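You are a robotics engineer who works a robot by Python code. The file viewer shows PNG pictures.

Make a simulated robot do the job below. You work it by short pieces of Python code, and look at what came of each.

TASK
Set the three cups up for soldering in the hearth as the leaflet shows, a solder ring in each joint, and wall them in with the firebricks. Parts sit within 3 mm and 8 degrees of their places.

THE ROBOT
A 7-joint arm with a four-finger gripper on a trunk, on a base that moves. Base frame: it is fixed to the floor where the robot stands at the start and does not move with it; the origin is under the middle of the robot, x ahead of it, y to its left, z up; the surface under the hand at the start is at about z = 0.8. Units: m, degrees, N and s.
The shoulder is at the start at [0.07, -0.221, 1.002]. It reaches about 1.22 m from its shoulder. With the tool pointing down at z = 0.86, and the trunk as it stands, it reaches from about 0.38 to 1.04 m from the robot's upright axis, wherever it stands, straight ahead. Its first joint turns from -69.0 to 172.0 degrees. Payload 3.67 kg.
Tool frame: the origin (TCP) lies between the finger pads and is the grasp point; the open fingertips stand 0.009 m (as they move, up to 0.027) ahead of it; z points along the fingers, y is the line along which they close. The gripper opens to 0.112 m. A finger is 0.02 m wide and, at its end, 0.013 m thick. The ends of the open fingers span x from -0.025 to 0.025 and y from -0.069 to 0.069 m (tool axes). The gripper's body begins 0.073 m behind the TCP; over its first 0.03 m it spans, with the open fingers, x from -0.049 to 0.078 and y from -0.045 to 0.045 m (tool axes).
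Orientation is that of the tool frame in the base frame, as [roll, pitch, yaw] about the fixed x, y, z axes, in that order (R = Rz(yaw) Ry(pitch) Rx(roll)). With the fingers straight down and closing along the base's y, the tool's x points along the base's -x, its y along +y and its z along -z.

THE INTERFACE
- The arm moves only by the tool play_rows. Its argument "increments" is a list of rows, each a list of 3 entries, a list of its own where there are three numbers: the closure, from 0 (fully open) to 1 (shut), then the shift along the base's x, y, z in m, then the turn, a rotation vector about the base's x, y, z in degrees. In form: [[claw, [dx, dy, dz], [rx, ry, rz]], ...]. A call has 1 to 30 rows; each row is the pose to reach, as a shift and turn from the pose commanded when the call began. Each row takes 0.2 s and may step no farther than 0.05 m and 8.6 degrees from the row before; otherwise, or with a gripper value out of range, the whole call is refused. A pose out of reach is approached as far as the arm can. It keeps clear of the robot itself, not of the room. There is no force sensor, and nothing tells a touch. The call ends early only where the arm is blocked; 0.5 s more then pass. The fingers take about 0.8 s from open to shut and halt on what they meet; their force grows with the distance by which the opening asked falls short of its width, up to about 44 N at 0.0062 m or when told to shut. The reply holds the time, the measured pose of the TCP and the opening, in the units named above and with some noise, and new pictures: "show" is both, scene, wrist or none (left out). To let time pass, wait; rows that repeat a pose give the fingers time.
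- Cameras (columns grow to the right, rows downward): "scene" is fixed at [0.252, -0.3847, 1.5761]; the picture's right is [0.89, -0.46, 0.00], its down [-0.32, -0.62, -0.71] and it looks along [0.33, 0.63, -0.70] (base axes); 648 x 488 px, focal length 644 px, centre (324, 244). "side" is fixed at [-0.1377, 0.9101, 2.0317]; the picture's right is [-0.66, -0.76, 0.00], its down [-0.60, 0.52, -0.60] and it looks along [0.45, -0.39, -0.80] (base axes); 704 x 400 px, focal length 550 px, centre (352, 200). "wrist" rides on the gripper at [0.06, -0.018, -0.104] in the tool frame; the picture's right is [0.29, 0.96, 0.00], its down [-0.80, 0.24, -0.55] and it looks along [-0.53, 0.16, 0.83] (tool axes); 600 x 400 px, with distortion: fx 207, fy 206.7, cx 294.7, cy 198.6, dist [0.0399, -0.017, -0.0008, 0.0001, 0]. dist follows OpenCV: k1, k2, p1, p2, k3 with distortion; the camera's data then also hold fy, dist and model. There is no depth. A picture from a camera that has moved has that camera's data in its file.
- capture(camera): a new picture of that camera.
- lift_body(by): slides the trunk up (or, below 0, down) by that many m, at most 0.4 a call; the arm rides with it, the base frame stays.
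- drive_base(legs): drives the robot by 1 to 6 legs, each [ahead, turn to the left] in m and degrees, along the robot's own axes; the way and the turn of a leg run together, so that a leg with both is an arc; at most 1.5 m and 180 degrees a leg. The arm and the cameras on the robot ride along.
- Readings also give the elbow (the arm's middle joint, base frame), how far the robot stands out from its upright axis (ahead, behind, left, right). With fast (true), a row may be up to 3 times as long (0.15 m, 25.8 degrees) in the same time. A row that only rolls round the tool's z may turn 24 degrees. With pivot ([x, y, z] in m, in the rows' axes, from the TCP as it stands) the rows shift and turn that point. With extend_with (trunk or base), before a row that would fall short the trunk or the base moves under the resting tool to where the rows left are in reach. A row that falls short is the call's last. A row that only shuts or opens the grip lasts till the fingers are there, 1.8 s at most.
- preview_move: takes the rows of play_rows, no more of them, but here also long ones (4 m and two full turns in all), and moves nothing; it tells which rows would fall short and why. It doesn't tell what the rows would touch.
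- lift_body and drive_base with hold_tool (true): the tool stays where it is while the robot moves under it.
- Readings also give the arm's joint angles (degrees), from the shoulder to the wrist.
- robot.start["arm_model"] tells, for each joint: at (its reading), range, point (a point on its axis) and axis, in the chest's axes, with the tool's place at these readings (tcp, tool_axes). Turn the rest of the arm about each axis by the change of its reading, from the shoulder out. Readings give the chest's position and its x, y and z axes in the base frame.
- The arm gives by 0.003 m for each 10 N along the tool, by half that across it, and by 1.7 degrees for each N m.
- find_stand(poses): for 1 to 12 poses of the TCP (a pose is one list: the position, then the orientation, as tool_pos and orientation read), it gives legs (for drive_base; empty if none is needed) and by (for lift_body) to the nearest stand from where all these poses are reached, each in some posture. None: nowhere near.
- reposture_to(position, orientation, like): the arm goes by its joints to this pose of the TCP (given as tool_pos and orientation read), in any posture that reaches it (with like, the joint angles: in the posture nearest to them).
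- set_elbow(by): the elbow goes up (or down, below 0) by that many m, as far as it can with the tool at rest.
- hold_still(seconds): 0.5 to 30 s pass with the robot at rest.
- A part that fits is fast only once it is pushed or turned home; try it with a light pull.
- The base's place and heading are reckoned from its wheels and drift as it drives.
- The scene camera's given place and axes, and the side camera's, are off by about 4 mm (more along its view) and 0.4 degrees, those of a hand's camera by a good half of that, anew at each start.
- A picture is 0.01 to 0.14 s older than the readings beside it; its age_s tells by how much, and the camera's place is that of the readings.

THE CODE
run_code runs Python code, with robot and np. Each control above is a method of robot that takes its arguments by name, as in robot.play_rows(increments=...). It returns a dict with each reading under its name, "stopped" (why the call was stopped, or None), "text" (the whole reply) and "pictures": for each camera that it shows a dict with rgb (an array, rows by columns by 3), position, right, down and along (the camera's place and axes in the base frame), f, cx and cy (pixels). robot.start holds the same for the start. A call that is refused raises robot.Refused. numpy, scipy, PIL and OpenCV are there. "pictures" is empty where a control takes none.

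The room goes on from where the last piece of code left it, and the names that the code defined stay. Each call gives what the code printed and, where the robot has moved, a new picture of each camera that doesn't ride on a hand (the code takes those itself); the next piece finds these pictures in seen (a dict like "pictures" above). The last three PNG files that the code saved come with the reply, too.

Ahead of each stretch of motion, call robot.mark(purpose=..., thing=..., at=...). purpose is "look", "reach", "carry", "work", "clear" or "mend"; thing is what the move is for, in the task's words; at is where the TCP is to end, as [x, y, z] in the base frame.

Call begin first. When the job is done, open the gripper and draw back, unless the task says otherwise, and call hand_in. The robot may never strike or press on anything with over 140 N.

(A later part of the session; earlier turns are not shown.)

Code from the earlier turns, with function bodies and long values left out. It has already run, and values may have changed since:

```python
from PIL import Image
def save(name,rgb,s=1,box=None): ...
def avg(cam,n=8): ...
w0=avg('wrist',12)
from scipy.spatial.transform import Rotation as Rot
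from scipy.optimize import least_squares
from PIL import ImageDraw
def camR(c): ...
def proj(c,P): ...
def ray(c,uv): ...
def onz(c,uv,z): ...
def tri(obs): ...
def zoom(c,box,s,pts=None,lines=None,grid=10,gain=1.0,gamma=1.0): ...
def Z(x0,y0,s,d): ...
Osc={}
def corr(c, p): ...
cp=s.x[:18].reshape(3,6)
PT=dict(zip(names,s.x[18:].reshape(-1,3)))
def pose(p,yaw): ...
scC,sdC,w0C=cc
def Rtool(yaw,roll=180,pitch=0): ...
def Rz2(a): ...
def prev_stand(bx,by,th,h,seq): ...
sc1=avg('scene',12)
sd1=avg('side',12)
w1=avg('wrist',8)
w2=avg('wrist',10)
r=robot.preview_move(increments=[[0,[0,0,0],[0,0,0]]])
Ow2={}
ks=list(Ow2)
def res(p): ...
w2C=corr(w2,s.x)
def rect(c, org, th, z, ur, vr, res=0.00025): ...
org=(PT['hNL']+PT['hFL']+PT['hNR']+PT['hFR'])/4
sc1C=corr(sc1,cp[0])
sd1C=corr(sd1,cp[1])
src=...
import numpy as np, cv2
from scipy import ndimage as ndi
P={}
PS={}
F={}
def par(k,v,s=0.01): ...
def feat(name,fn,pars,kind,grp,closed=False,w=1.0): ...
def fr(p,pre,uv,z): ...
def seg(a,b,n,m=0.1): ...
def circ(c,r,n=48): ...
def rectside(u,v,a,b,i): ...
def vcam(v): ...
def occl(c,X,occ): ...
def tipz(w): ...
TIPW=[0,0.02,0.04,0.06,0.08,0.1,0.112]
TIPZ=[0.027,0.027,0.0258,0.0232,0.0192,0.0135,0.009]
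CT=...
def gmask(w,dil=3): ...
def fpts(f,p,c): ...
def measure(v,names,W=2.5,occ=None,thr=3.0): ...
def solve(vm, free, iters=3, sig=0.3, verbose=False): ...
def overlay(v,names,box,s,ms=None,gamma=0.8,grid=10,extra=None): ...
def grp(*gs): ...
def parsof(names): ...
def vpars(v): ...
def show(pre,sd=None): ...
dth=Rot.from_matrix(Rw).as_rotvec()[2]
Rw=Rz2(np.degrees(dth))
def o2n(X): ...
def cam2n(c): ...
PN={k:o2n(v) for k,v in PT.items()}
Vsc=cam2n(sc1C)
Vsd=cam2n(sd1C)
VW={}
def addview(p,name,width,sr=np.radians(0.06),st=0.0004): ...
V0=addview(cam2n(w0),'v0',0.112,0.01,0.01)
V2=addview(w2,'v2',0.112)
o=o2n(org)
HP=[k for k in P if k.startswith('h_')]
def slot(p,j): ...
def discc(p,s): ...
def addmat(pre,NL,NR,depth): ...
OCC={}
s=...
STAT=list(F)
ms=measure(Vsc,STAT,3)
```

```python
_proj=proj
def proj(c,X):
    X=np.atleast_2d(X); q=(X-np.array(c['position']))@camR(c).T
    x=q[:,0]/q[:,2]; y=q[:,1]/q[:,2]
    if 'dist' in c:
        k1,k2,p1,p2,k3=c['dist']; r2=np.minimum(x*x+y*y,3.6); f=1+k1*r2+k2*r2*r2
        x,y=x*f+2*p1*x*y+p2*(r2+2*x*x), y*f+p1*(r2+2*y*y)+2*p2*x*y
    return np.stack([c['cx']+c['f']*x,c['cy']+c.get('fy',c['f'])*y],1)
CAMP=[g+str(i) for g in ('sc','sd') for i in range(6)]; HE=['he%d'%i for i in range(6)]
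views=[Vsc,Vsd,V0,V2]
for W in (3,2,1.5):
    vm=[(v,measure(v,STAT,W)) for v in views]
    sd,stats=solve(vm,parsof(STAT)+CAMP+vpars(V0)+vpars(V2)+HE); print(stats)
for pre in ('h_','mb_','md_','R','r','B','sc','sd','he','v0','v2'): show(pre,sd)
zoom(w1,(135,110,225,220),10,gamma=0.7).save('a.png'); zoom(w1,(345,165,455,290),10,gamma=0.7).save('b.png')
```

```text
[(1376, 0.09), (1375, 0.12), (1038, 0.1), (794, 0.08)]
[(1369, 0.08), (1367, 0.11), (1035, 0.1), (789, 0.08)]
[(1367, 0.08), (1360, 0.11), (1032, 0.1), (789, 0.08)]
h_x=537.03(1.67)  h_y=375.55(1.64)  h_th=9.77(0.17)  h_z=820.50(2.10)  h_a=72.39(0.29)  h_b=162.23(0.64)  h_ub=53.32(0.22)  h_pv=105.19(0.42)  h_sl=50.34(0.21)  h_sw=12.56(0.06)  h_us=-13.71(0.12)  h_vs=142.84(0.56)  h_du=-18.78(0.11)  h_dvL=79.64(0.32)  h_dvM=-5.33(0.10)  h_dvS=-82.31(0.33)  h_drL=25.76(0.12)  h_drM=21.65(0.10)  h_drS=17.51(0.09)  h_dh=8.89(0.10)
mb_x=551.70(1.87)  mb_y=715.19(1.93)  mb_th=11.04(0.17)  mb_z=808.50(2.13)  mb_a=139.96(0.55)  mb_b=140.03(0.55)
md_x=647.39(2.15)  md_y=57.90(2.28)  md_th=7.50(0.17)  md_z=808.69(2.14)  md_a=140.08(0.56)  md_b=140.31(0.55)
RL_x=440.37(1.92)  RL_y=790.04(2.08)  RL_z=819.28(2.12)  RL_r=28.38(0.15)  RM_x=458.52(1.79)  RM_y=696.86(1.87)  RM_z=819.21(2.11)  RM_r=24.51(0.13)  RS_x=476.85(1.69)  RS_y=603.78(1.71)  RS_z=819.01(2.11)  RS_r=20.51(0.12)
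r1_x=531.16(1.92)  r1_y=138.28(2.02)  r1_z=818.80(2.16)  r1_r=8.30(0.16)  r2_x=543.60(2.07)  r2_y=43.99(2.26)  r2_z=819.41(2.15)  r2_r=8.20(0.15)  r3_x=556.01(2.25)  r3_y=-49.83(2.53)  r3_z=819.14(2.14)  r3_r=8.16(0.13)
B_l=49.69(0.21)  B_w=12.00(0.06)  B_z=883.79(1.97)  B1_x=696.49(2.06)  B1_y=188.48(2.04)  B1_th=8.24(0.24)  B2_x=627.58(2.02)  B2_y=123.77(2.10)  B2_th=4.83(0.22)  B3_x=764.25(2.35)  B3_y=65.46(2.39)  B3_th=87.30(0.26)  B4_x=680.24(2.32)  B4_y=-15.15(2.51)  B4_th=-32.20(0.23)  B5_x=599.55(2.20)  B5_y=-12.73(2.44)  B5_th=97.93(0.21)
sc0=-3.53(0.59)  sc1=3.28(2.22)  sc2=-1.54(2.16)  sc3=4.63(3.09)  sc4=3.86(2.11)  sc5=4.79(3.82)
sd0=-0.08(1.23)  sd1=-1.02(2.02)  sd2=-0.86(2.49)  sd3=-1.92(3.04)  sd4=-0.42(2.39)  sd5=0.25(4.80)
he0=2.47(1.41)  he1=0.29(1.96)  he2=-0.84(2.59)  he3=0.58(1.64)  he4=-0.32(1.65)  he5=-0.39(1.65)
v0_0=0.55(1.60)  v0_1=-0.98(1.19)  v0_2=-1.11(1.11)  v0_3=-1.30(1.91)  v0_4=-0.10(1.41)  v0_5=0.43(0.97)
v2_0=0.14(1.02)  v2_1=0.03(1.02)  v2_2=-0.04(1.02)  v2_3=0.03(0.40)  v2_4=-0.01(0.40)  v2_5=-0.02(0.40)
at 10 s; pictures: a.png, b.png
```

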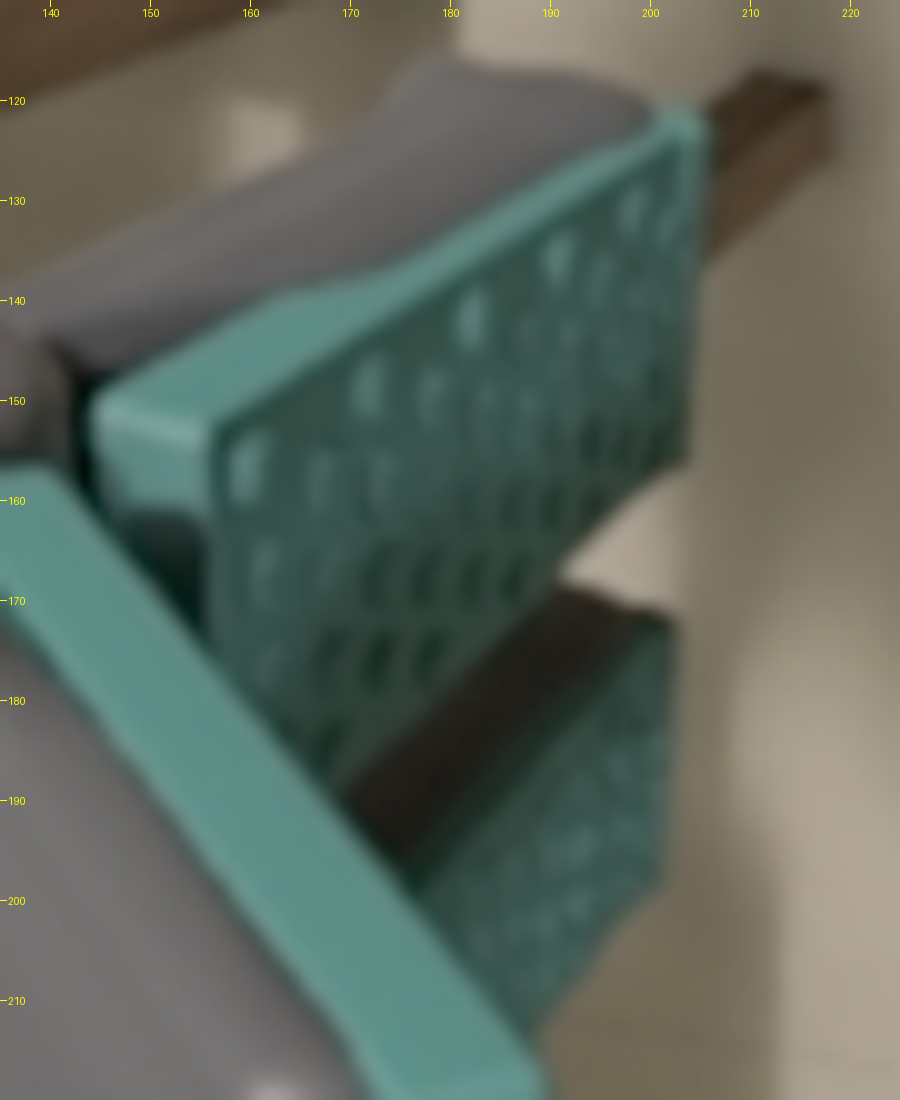

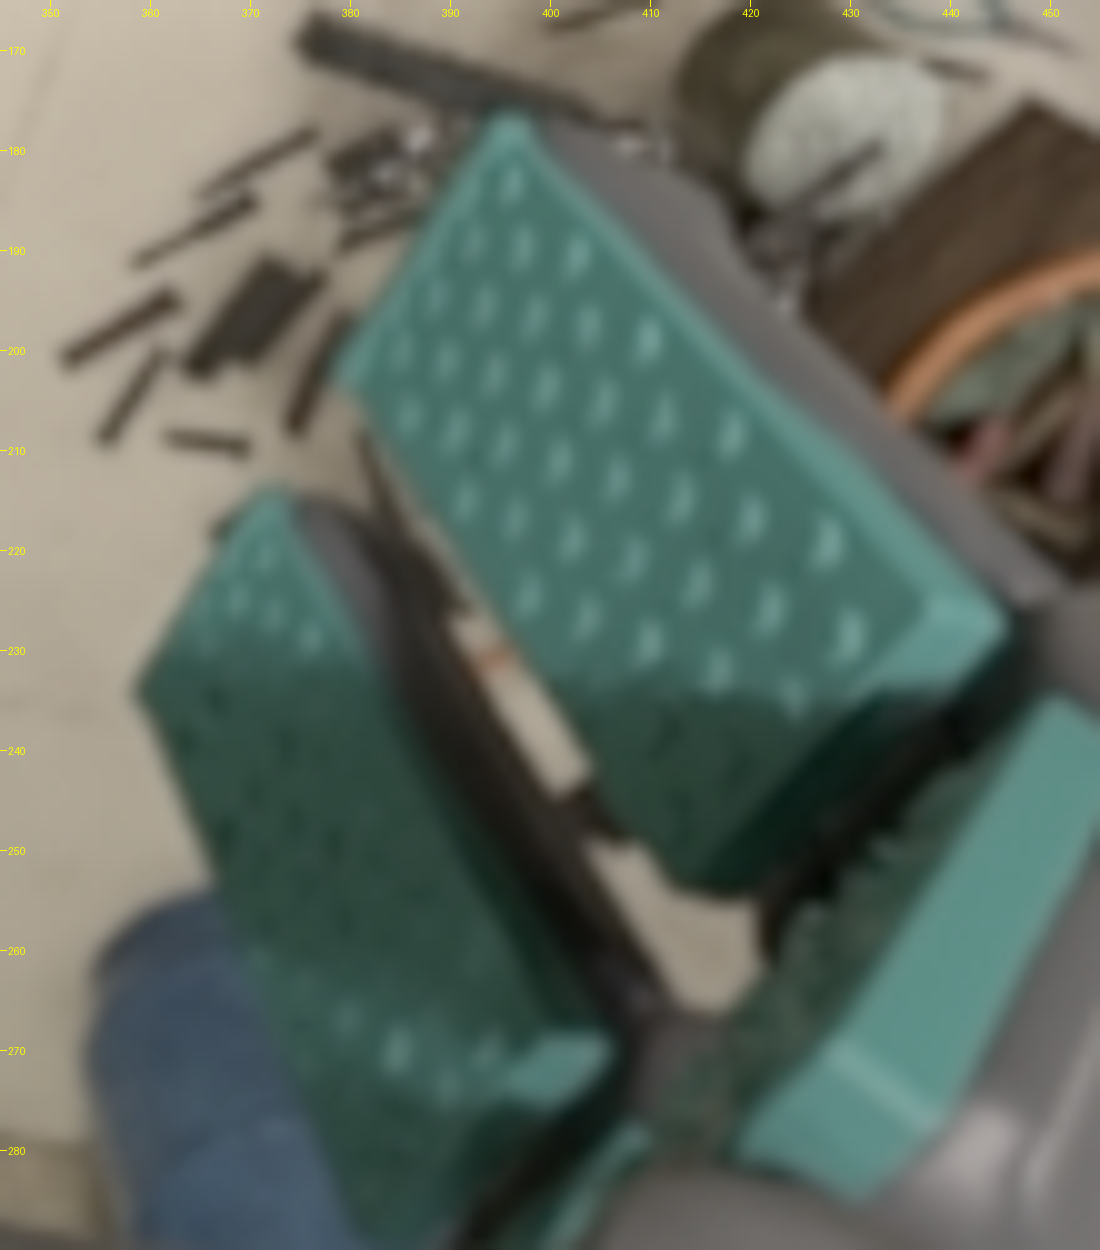

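```python
Lc=np.array([(205.8,121.5),(203.8,156.3),(202.8,172),(201.5,198.3),(156.3,153)]); Rc=np.array([(394.8,175.7),(378,202),(371,213.3),(358,234),(437.5,226),(412,253)])
def ony(c,uv,y):
    d=ray(c,uv); p=np.array(c['position']); return p+d*((y-p[1])/d[:,1])[:,None]
print(ony(CT,Lc,-0.056)); print(ony(CT,Rc,0.056))
def res(x):
    c=corr(CT,x[:6]); tz,x1,x2,zb,hw=x[6:]
    L=np.array([(x1,-hw,tz),(x2,-hw,tz),(-x2,-hw,tz),(-x1,-hw,tz),(x1,-hw,zb)]); R=np.array([(x1,hw,tz),(x2,hw,tz),(-x2,hw,tz),(-x1,hw,tz),(x1,hw,zb),(x2,hw,zb)])
    return np.r_[((proj(c,L)-Lc)/0.4).ravel(),((proj(c,R)-Rc)/0.4).ravel(),x[:3]/0.004,x[3:6]/0.002,(tz-0.009)/0.0005,(hw-0.056)/0.0003]
s=least_squares(res,np.r_[np.zeros(6),0.009,0.025,0.005,-0.03,0.056],x_scale=0.001)
print(s.x*1000,s.fun.round(1)); print(np.sqrt(np.diag(np.linalg.inv(s.jac.T@s.jac)))*1000); print(corr(CT,s.x[:6])['position'])
```

```text
[[ 0.0197 -0.056   0.0157]
 [-0.0011 -0.056   0.0156]
 [-0.0118 -0.056   0.0155]
 [-0.0328 -0.056   0.0162]
 [ 0.0205 -0.056  -0.0325]]
[[ 0.0223  0.056   0.0098]
 [ 0.0024  0.056   0.0097]
 [-0.0071  0.056   0.0094]
 [-0.0266  0.056   0.0092]
 [ 0.0218  0.056  -0.035 ]
 [ 0.0041  0.056  -0.0346]]
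[ -5.8292   4.7029  -5.1939   0.4905  -1.1284  -3.4571   9.1409  24.7052   5.4034 -36.0088  55.8213] [-1.6  0.5 -0.8 -2.  -0.5 -0.1 -0.8 -1.2  2.1  1.  -0.5  0.5  1.5 -1.8 -0.7  1.3  0.4 -0.3  1.2 -3.2 -1.7  4.5 -1.5  1.2 -1.3  0.2 -0.6 -1.7  0.3
 -0.6]
[2.6815 2.4752 1.1428 0.3439 0.4396 0.771  0.4865 0.1812 0.1292 0.5638 0.2838]
[ 0.0632 -0.0184 -0.1041]
at 10 s; pictures: none, as the robot has not moved
```

```python
src2=r'''
LOG=[]
def toolof(c):
    # tool pose that goes with a wrist camera pose, by the given mount
    R=camR(c).T@camR(CT); return np.array(c['position'])-R@CT['position'],R
def eul(R):
    e=Rot.from_matrix(R).as_euler('xyz',degrees=True); return np.array([e[0]%360-180,e[1],e[2]%360])
def cl(w): return float(np.clip(1-w/0.112,0,1))
def plan(wps,R1=None,w1=None,step=0.04,rnd=0.03,rot_span=(0,1),w_span=(0,1),nmin=1,ease=True):
    pts=[CMD['p']]+[np.array(p,float) for p in wps]; poly=[pts[0]]
    for i in range(1,len(pts)-1):
        a,b,c=pts[i-1],pts[i],pts[i+1]; la,lc=np.linalg.norm(b-a),np.linalg.norm(c-b)
        if la<1e-6 or lc<1e-6: continue
        p0=b+(a-b)/la*min(rnd,la*(0.5 if i>1 else 0.7)); p1=b+(c-b)/lc*min(rnd,lc*(0.5 if i<len(pts)-2 else 0.7))
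        for t in np.linspace(0,1,12): poly.append((1-t)**2*p0+2*t*(1-t)*b+t*t*p1)
    poly.append(pts[-1]); poly=np.array(poly); s=np.r_[0,np.cumsum(np.linalg.norm(np.diff(poly,axis=0),axis=1)+1e-12)]
    R1=CMD['R'] if R1 is None else R1; rv=(R1*CMD['R'].inv()).as_rotvec(degrees=True); c0=CMD['c']; c1=c0 if w1 is None else cl(w1)
    def sm(t,a=0.3):
        if not ease: return t
        v=1/(1-a); return np.where(t<a,v*t*t/(2*a),np.where(t>1-a,1-v*(1-t)**2/(2*a),v*(t-a/2)))
    for n in range(nmin,200):
        u=sm(np.arange(n+1)/n); X=np.stack([np.interp(u*s[-1],s,poly[:,k]) for k in range(3)],1)
        ur=np.clip((u-rot_span[0])/(rot_span[1]-rot_span[0]),0,1); uw=np.clip((u-w_span[0])/(w_span[1]-w_span[0]),0,1)
        if np.linalg.norm(np.diff(X,axis=0),axis=1).max()<=step and np.diff(ur).max()*np.linalg.norm(rv)<=8.2: break
    return [(c0+(c1-c0)*uw[i],X[i],Rot.from_rotvec(rv*ur[i],degrees=True)*CMD['R']) for i in range(1,n+1)]
def play(rows,quiet=False):
    global RD
    for i in range(0,len(rows),30):
        ch=rows[i:i+30]
        inc=[[float(c),[float(q) for q in p-CMD['p']],[float(q) for q in (R*CMD['R'].inv()).as_rotvec(degrees=True)]] for c,p,R in ch]
        RD=robot.play_rows(increments=inc,show='none')
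        CMD.update(c=ch[-1][0],p=np.array(ch[-1][1]),R=ch[-1][2])
        LOG.append((dict(CMD),{k:v for k,v in RD.items() if k!='pictures'}))
        if not quiet: print('t',RD['time_s'],'n',len(ch),'pos',RD['tool_pos'],'err mm',((np.array(RD['tool_pos'])-CMD['p'])*1000).round(1),'ori',RD['orientation'],'w',RD['gripper_width'],'q',RD['joint angles'],'chest z',RD['chest position'][2])
        if RD['stopped'] or 'short' in RD['text']: print(RD['text']); raise RuntimeError('stopped')
    return RD
def go(*a,**k): return play(plan(*a,**k))
def chain(*parts):
    # parts: (args, kwargs) planned one after another, played as one
    keep=dict(CMD); rows=[]
    for a,k in parts:
        r=plan(*a,**k); rows+=r; CMD.update(c=r[-1][0],p=r[-1][1],R=r[-1][2])
    CMD.update(keep); return rows
def grip(w): return play([(cl(w),CMD['p'],CMD['R'])])
def look(name,n=6,width=None):
    p=avg('wrist',n); v=addview(p,name,RD['gripper_width'] if width is None else width); v['occ']=dict(OCC); v['cmd']=dict(CMD); v['rd']=RD
    tp,R=toolof(v); print(name,'cam-tool - cmd mm',((tp-CMD['p'])*1000).round(2),'rpy',eul(R).round(2),'cmd',eul(CMD['R'].as_matrix()).round(2))
    return v
def L3(p): return [round(float(q),4) for q in p]
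'''
open('lib2.py','w').write(src2); exec(src2)
tp,R=toolof(w2); print(tp,eul(R))
CMD=dict(p=tp.copy(),R=Rtool(eul(R)[2]),c=0.0)
YU=np.degrees(P['h_th'])+270; print(PN['TL'],YU)
tgt=np.array([PN['TL'][0],PN['TL'][1],0.925])
rows=plan([tgt+[-0.01,-0.015,0.06],tgt],Rtool(YU),0.078,rnd=0.08)
print(len(rows),robot.preview_move(increments=[[c,list(p-CMD['p']),list((R*CMD['R'].inv()).as_rotvec(degrees=True))] for c,p,R in rows])['text'])
robot.mark(purpose='reach',thing='large cup body',at=L3([tgt[0],tgt[1],0.87]))
play(rows)
v=look('v3'); save('a.png',v['rgb'],2); zoom(v,(220,130,380,300),7,gamma=0.8).save('b.png')
```

```text
[0.4406 0.6059 1.1273] [ -0.1106  -0.0177 198.1072]
[0.5577 0.8197 0.8737] 279.77339547219293
15 every row is in reach
t 13.7 n 15 pos [0.5595, 0.8195, 0.9249] err mm [ 1.8 -0.2 -0.1] ori [-179.9, 0.1, -80.2] w 0.0788 q [128.6, -8.6, 55.8, 78.2, -40.0, -67.5, -17.7] chest z 1.0025
v3 cam-tool - cmd mm [-0.54 -0.03  1.42] rpy [ -0.02   0.2  279.79] cmd [  0.     0.   279.77]
at 14 s; pictures: scene, side, a.png, b.png
```

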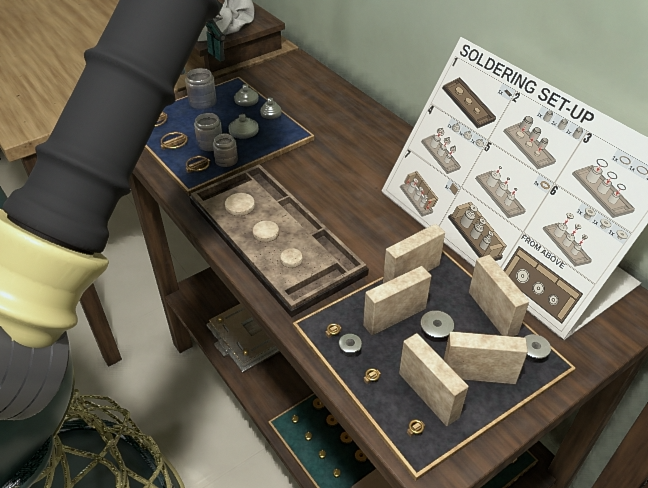

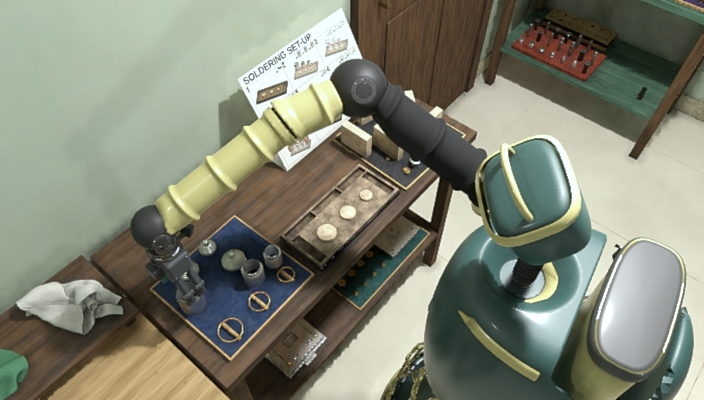

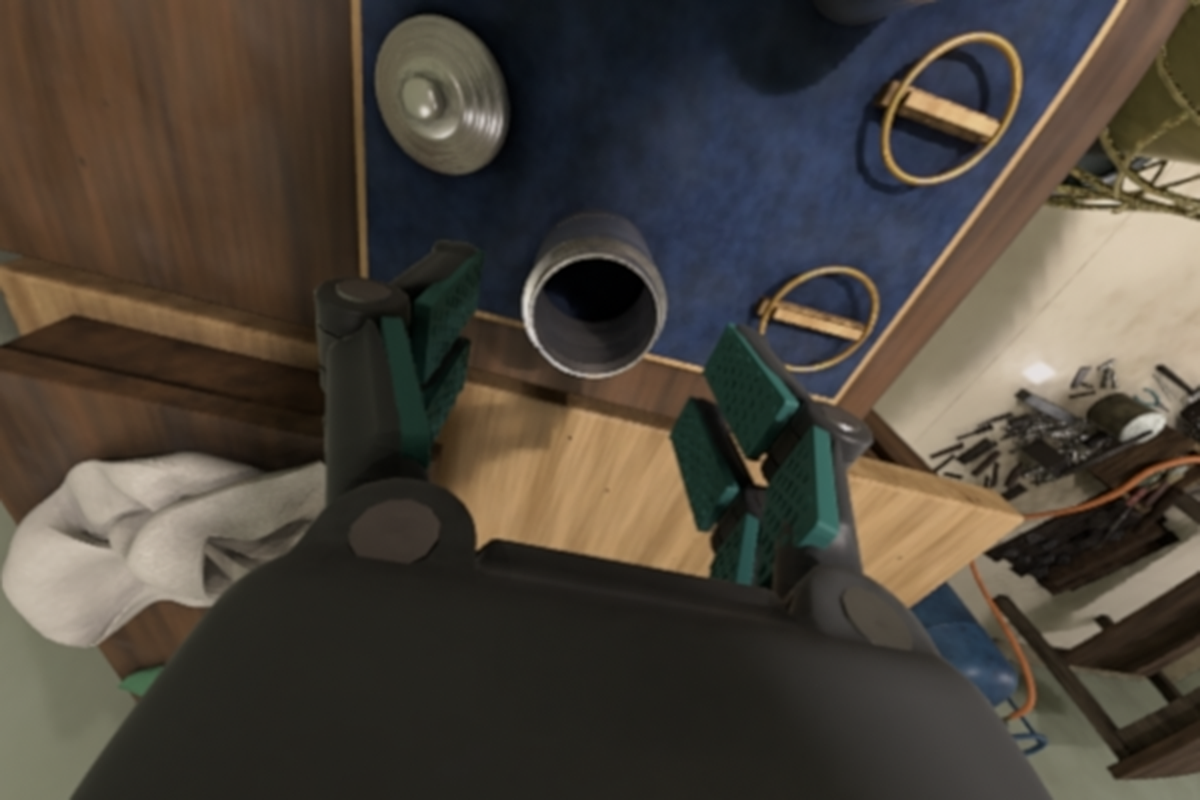

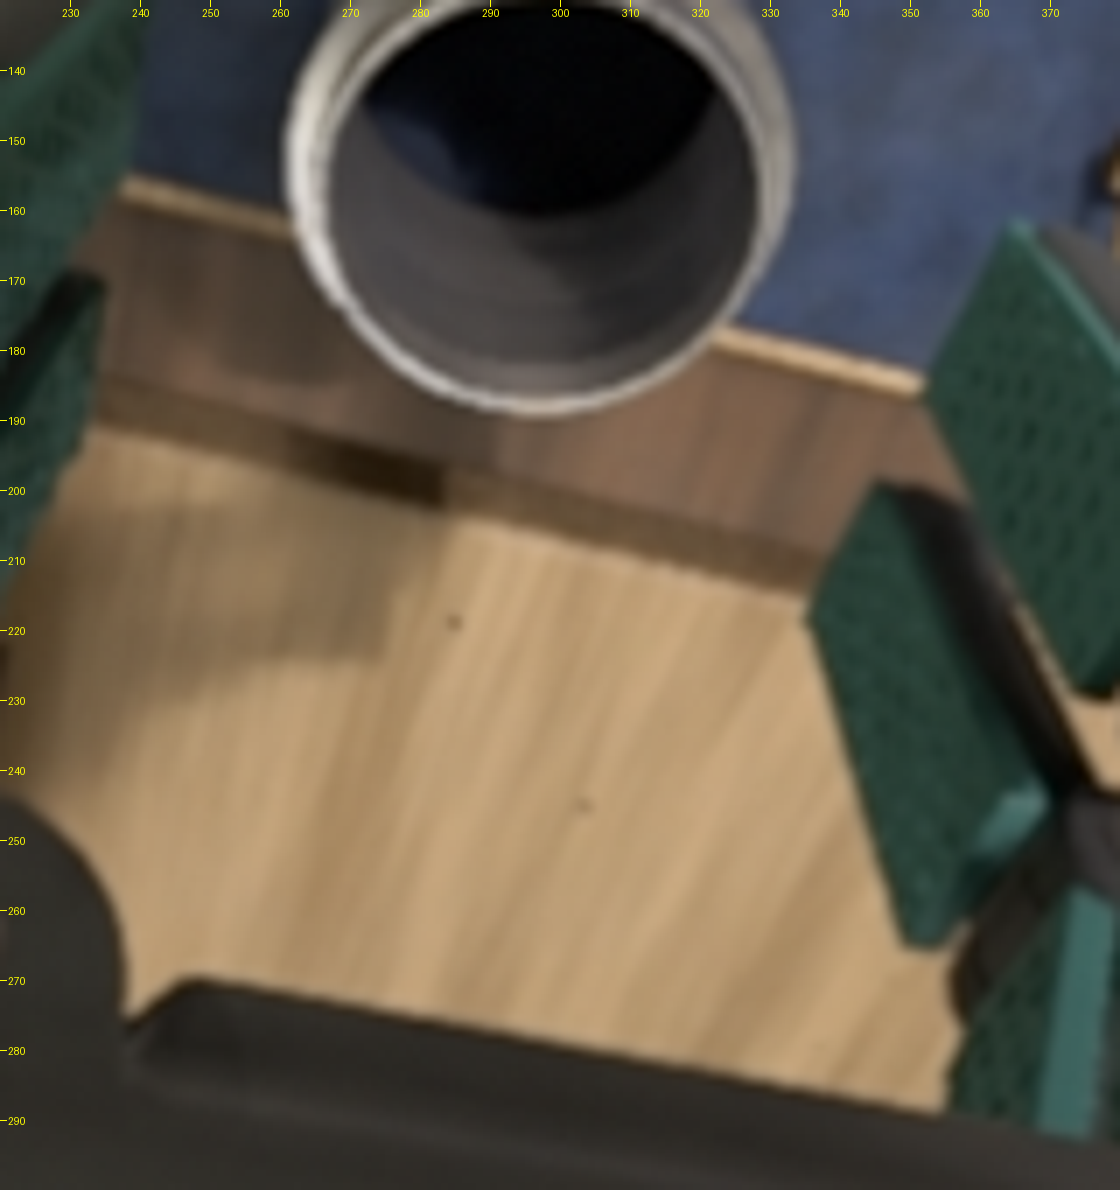

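```python
v=VW['v3']
zoom(v,(245,95,350,200),11,gamma=0.6).save('a.png'); zoom(v,(170,0,275,100),11,gamma=0.7).save('b.png'); zoom(v,(360,5,530,205),7,gamma=0.7).save('c.png')
```

```text
at 14 s; pictures: a.png, b.png, c.png
```

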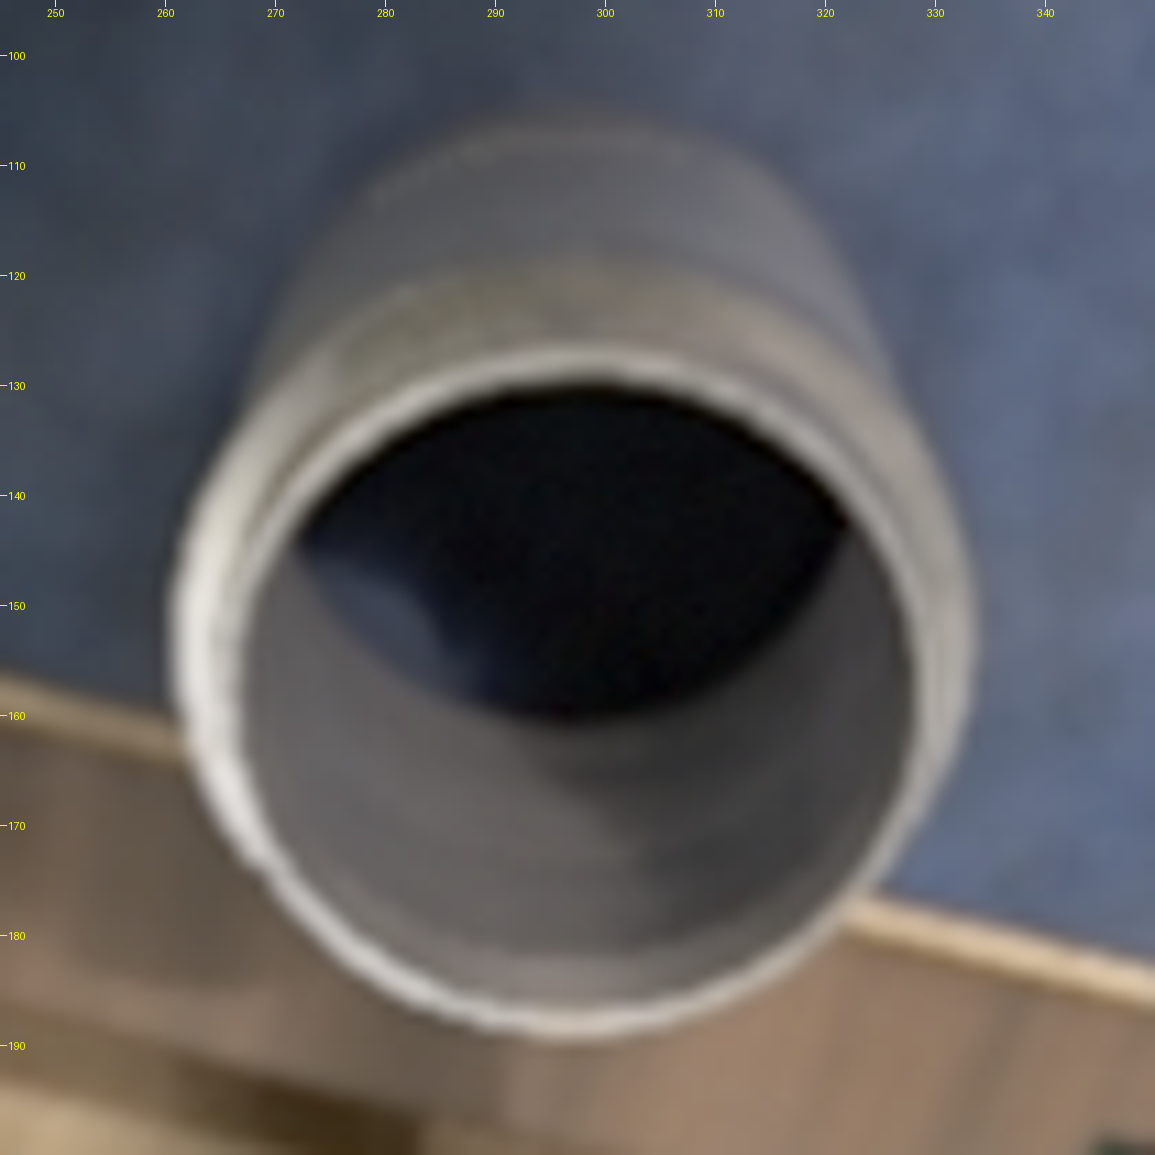

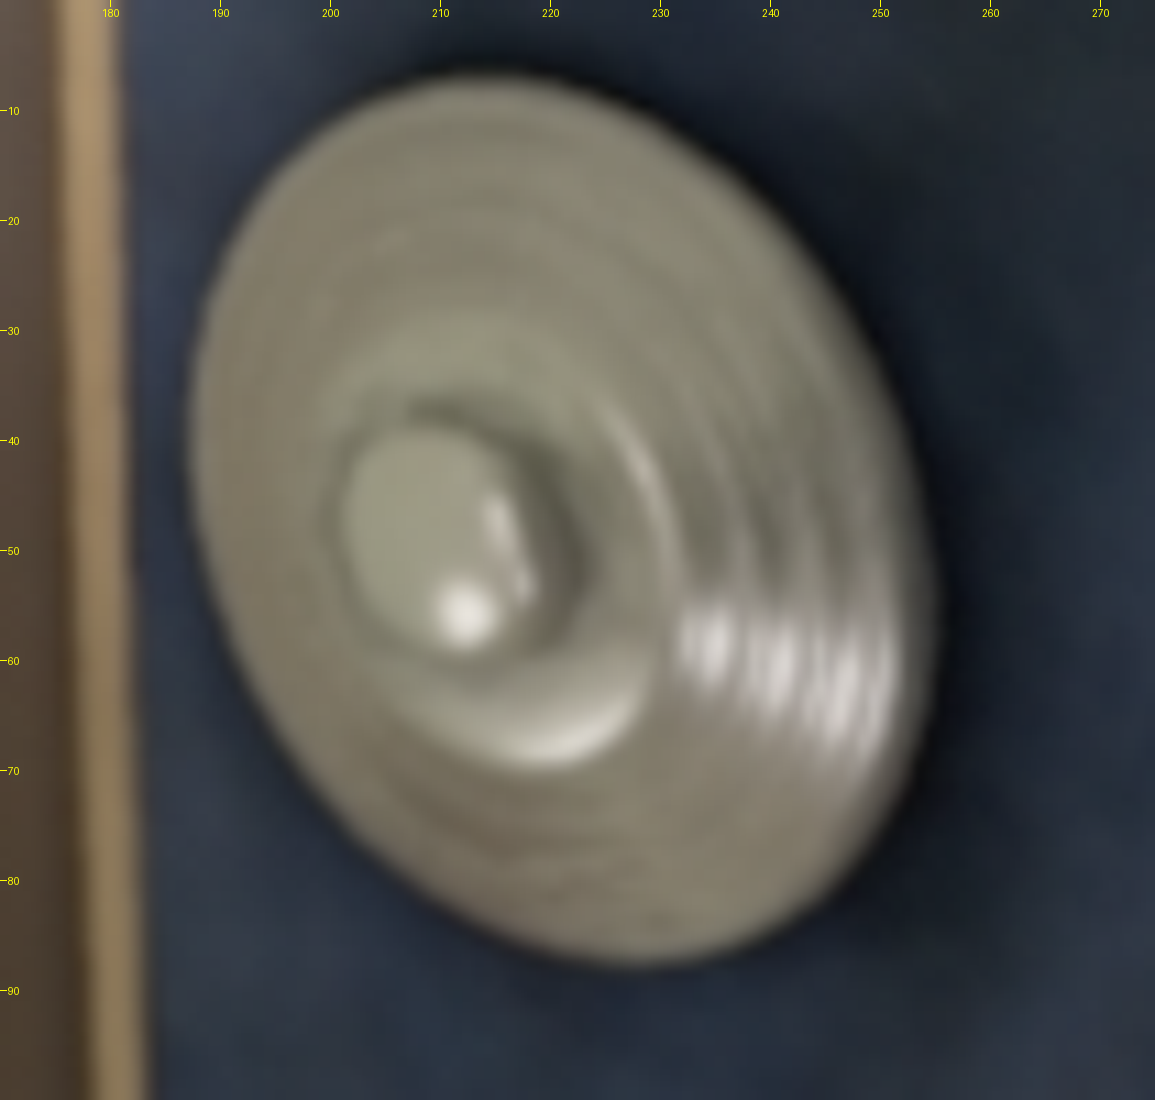

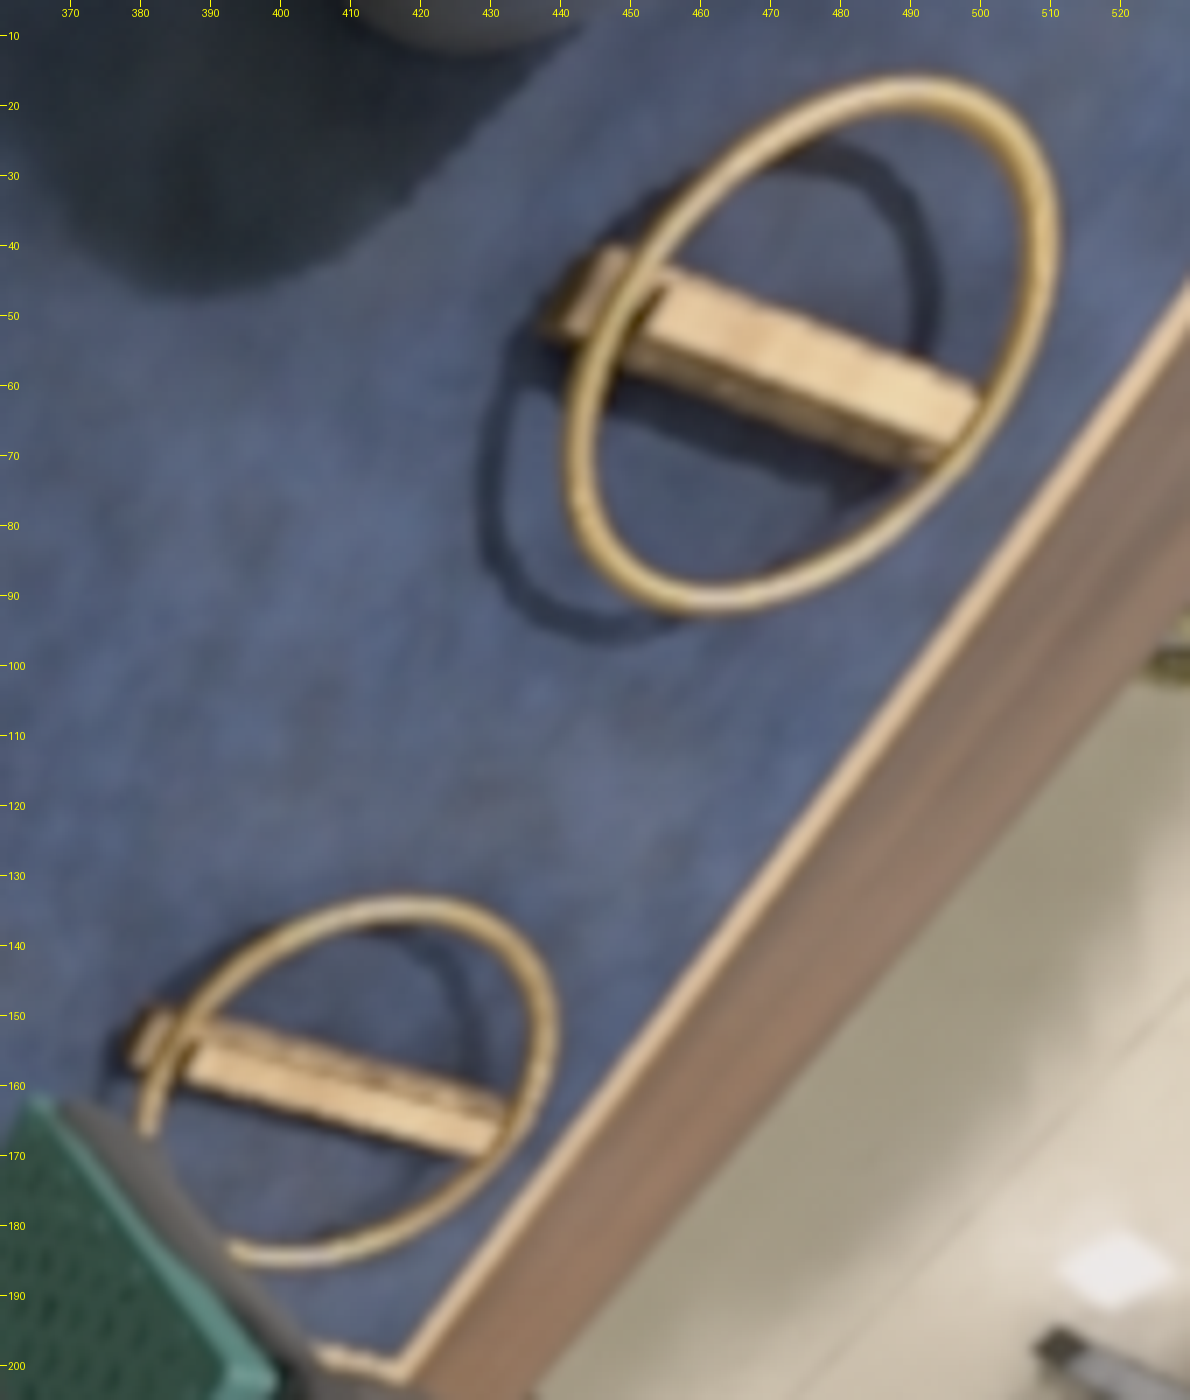

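```python
src3=r'''
def oR(p,n): return Rot.from_rotvec([p[n+'_ax'],p[n+'_ay'],0]).as_matrix()
def oT(p,n,X): return X@oR(p,n).T+[p[n+'_x'],p[n+'_y'],p[n+'_z']]
def oI(p,n,X): return (X-[p[n+'_x'],p[n+'_y'],p[n+'_z']])@oR(p,n)
def addpose(n,pos,sxy=0.005,sz=0.003,st=1e-4):
    par(n+'_x',pos[0],sxy); par(n+'_y',pos[1],sxy); par(n+'_z',pos[2],sz); par(n+'_ax',0,st); par(n+'_ay',0,st)
def pp(n): return [n+'_'+k for k in ('x','y','z','ax','ay')]
def facing(X,p,c,n):
    x=oI(p,n,X); e=oI(p,n,c[None])[0]; d=e[:2]-x[:,:2]
    # >0 on the side toward the camera; tan of the view's lean along the radius
    return (d*x[:,:2]).sum(1)/np.linalg.norm(x[:,:2],axis=1)/(e[2]-x[:,2])
def lcirc(n,tag,r,h,kind,lo=-99,hi=99,N=72,w=1.0,thru=None,sg=None):
    g=lambda p,k:(p[k] if isinstance(k,str) else k)
    feat(n+'.'+tag,lambda p,c:oT(p,n,circ([0,0,g(p,h)],g(p,r),N)),pp(n)+[k for k in (r,h) if isinstance(k,str)],kind,n,True,w)
    def vis(X,p,c):
        f=facing(X,p,c,n); ok=(f>lo)&(f<hi)
        if thru:
            x=oI(p,n,X); e=oI(p,n,c[None])[0]; t=(g(p,thru[1])-x[:,2])/(e[2]-x[:,2]); y=x+(e-x)*t[:,None]; rr=np.hypot(y[:,0],y[:,1])
            ok&=(rr<g(p,thru[0])-0.002) if thru[2]>0 else (rr>g(p,thru[0])+0.0012)
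        return ok
    F[n+'.'+tag]['vis']=vis
    if sg: F[n+'.'+tag]['sg']=sg
def lsil(n,tag,r,h0,h1,kind='any',N=16,m=0.12,w=1.0):
    g=lambda p,k:(p[k] if isinstance(k,str) else k)
    for sgn in (1,-1):
        def fn(p,c,sgn=sgn):
            e=oI(p,n,c[None])[0]; R=g(p,r); a=np.arctan2(e[1],e[0])+sgn*np.arccos(np.clip(R/np.hypot(e[0],e[1]),-1,1))
            A=(R*np.cos(a),R*np.sin(a),g(p,h0)); B=(R*np.cos(a),R*np.sin(a),g(p,h1))
            return oT(p,n,seg(A,B,N,m) if sgn>0 else seg(B,A,N,m))
        feat(n+'.'+tag+str(sgn),fn,pp(n)+[k for k in (r,h0,h1) if isinstance(k,str)],kind,n,False,w)
def addtube(n,s,pos,**k):
    addpose(n,pos,**k); S='sT'+s+'_'
    lcirc(n,'in',S+'Ri',S+'H',1); lcirc(n,'neck',S+'Rn',S+'H','any',hi=-0.3)
    lcirc(n,'sh',S+'R',S+'Hs','any',lo=-0.3,hi=0.03,thru=(S+'Rn',S+'H',-1))
    lcirc(n,'bot',S+'R',0.0,'any',lo=0.06,w=0.7); lcirc(n,'ib',S+'Rb',0.0,'any',thru=(S+'Ri',S+'H',1),hi=-0.05)
    lsil(n,'sil',S+'R',0.0,S+'Hs',w=0.7)
    return grp(n)
'''
open('lib3.py','w').write(src3); exec(src3)
for s,R_,H in zip('LMS',(.030,.026,.022),(.066,.058,.050)):
    S='sT'+s+'_'; par(S+'R',R_,.002); par(S+'Ri',R_-.0052,.002); par(S+'Rn',R_-.0038,.002); par(S+'Rb',R_-.003,.002); par(S+'H',H,.003); par(S+'Hs',H-.007,.003)
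    addtube('T'+s,s,[*PN['T'+s][:2],0.8085])
for vv in (VW['v2'],VW['v3']):
    for i in range(6): PS[vv['id']+'_'+str(i)]=(0,np.radians(0.12) if i<3 else 0.0008)
V3=VW['v3']
ms=measure(V3,STAT,6); solve([(V3,ms)],vpars(V3)); ms=measure(V3,STAT,3); print(solve([(V3,ms)],vpars(V3))[1]); show('v3')
TU=grp('TL','TM','TS')
views=[Vsc,Vsd,V0,V2,V3]
for W in (3,2,2,1.5):
    vm=[(v,measure(v,STAT+TU,W)) for v in views]
    sd,stats=solve(vm,parsof(STAT+TU)+CAMP+sum([vpars(v) for v in views[2:]],[])+HE); print(stats)
for pre in ('h_','mb_','R','T','sT','he','v2','v3'): show(pre,sd)
overlay(V3,TU,(245,95,350,200),10,vm[-1][1],gamma=0.6).save('a.png')
overlay(Vsc,TU,(175,60,250,175),10,vm[0][1]).save('b.png')
zoom(V3,(195,110,405,275),7,gamma=0.6).save('c.png')
```

```text
[(108, 0.22)]
v3_0=-4.55  v3_1=4.16  v3_2=3.25  v3_3=-3.04  v3_4=-2.34  v3_5=0.32
[(1865, 0.1), (1929, 0.14), (1446, 0.12), (1326, 0.14), (321, 0.1)]
[(1856, 0.1), (1918, 0.14), (1441, 0.12), (1303, 0.12), (315, 0.1)]
[(1856, 0.1), (1920, 0.14), (1441, 0.12), (1303, 0.12), (316, 0.1)]
[(1852, 0.1), (1902, 0.13), (1433, 0.12), (1287, 0.12), (313, 0.1)]
h_x=535.61(1.22)  h_y=374.39(1.21)  h_th=9.89(0.15)  h_z=820.40(1.26)  h_a=72.27(0.20)  h_b=161.85(0.43)  h_ub=53.21(0.16)  h_pv=104.95(0.29)  h_sl=50.23(0.15)  h_sw=12.54(0.04)  h_us=-13.70(0.12)  h_vs=142.51(0.37)  h_du=-18.76(0.10)  h_dvL=79.46(0.23)  h_dvM=-5.29(0.09)  h_dvS=-82.10(0.24)  h_drL=25.71(0.09)  h_drM=21.60(0.08)  h_drS=17.47(0.08)  h_dh=8.88(0.10)
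mb_x=549.57(0.88)  mb_y=713.26(0.87)  mb_th=11.16(0.15)  mb_z=808.53(1.27)  mb_a=139.72(0.38)  mb_b=139.74(0.37)
RL_x=438.60(0.83)  RL_y=787.63(0.83)  RL_z=819.00(1.27)  RL_r=28.38(0.11)  RM_x=456.82(0.81)  RM_y=694.94(0.80)  RM_z=818.84(1.27)  RM_r=24.38(0.07)  RS_x=475.10(0.87)  RS_y=601.95(0.86)  RS_z=818.86(1.27)  RS_r=20.46(0.11)
TL_x=556.33(0.92)  TL_y=818.39(0.91)  TL_z=810.26(1.29)  TL_ax=0.00(0.10)  TL_ay=0.00(0.10)  TM_x=521.63(0.85)  TM_y=666.34(0.85)  TM_z=809.75(1.31)  TM_ax=0.00(0.10)  TM_ay=0.00(0.10)  TS_x=531.52(0.90)  TS_y=600.61(0.90)  TS_z=809.84(1.30)  TS_ax=0.00(0.10)  TS_ay=0.00(0.10)
sTL_R=29.39(0.11)  sTL_Ri=24.07(0.08)  sTL_Rn=26.16(0.10)  sTL_Rb=28.34(0.18)  sTL_H=63.82(0.36)  sTL_Hs=55.47(0.69)  sTM_R=25.91(0.14)  sTM_Ri=19.24(0.12)  sTM_Rn=23.05(0.20)  sTM_Rb=23.72(0.36)  sTM_H=55.33(0.47)  sTM_Hs=48.72(1.39)  sTS_R=21.59(0.15)  sTS_Ri=15.26(0.11)  sTS_Rn=19.13(0.22)  sTS_Rb=20.38(0.35)  sTS_H=47.46(0.41)  sTS_Hs=42.17(1.47)
he0=0.95(1.54)  he1=-0.56(1.98)  he2=1.74(2.41)  he3=-0.43(0.87)  he4=-3.14(1.01)  he5=-0.28(1.23)
v2_0=2.13(1.54)  v2_1=0.01(1.50)  v2_2=-0.70(1.45)  v2_3=0.41(0.75)  v2_4=0.04(0.70)  v2_5=-0.51(0.69)
v3_0=-2.03(1.56)  v3_1=-0.11(1.55)  v3_2=1.18(1.46)  v3_3=-0.47(0.75)  v3_4=-0.55(0.70)  v3_5=0.46(0.67)
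at 14 s; pictures: a.png, b.png, c.png
```

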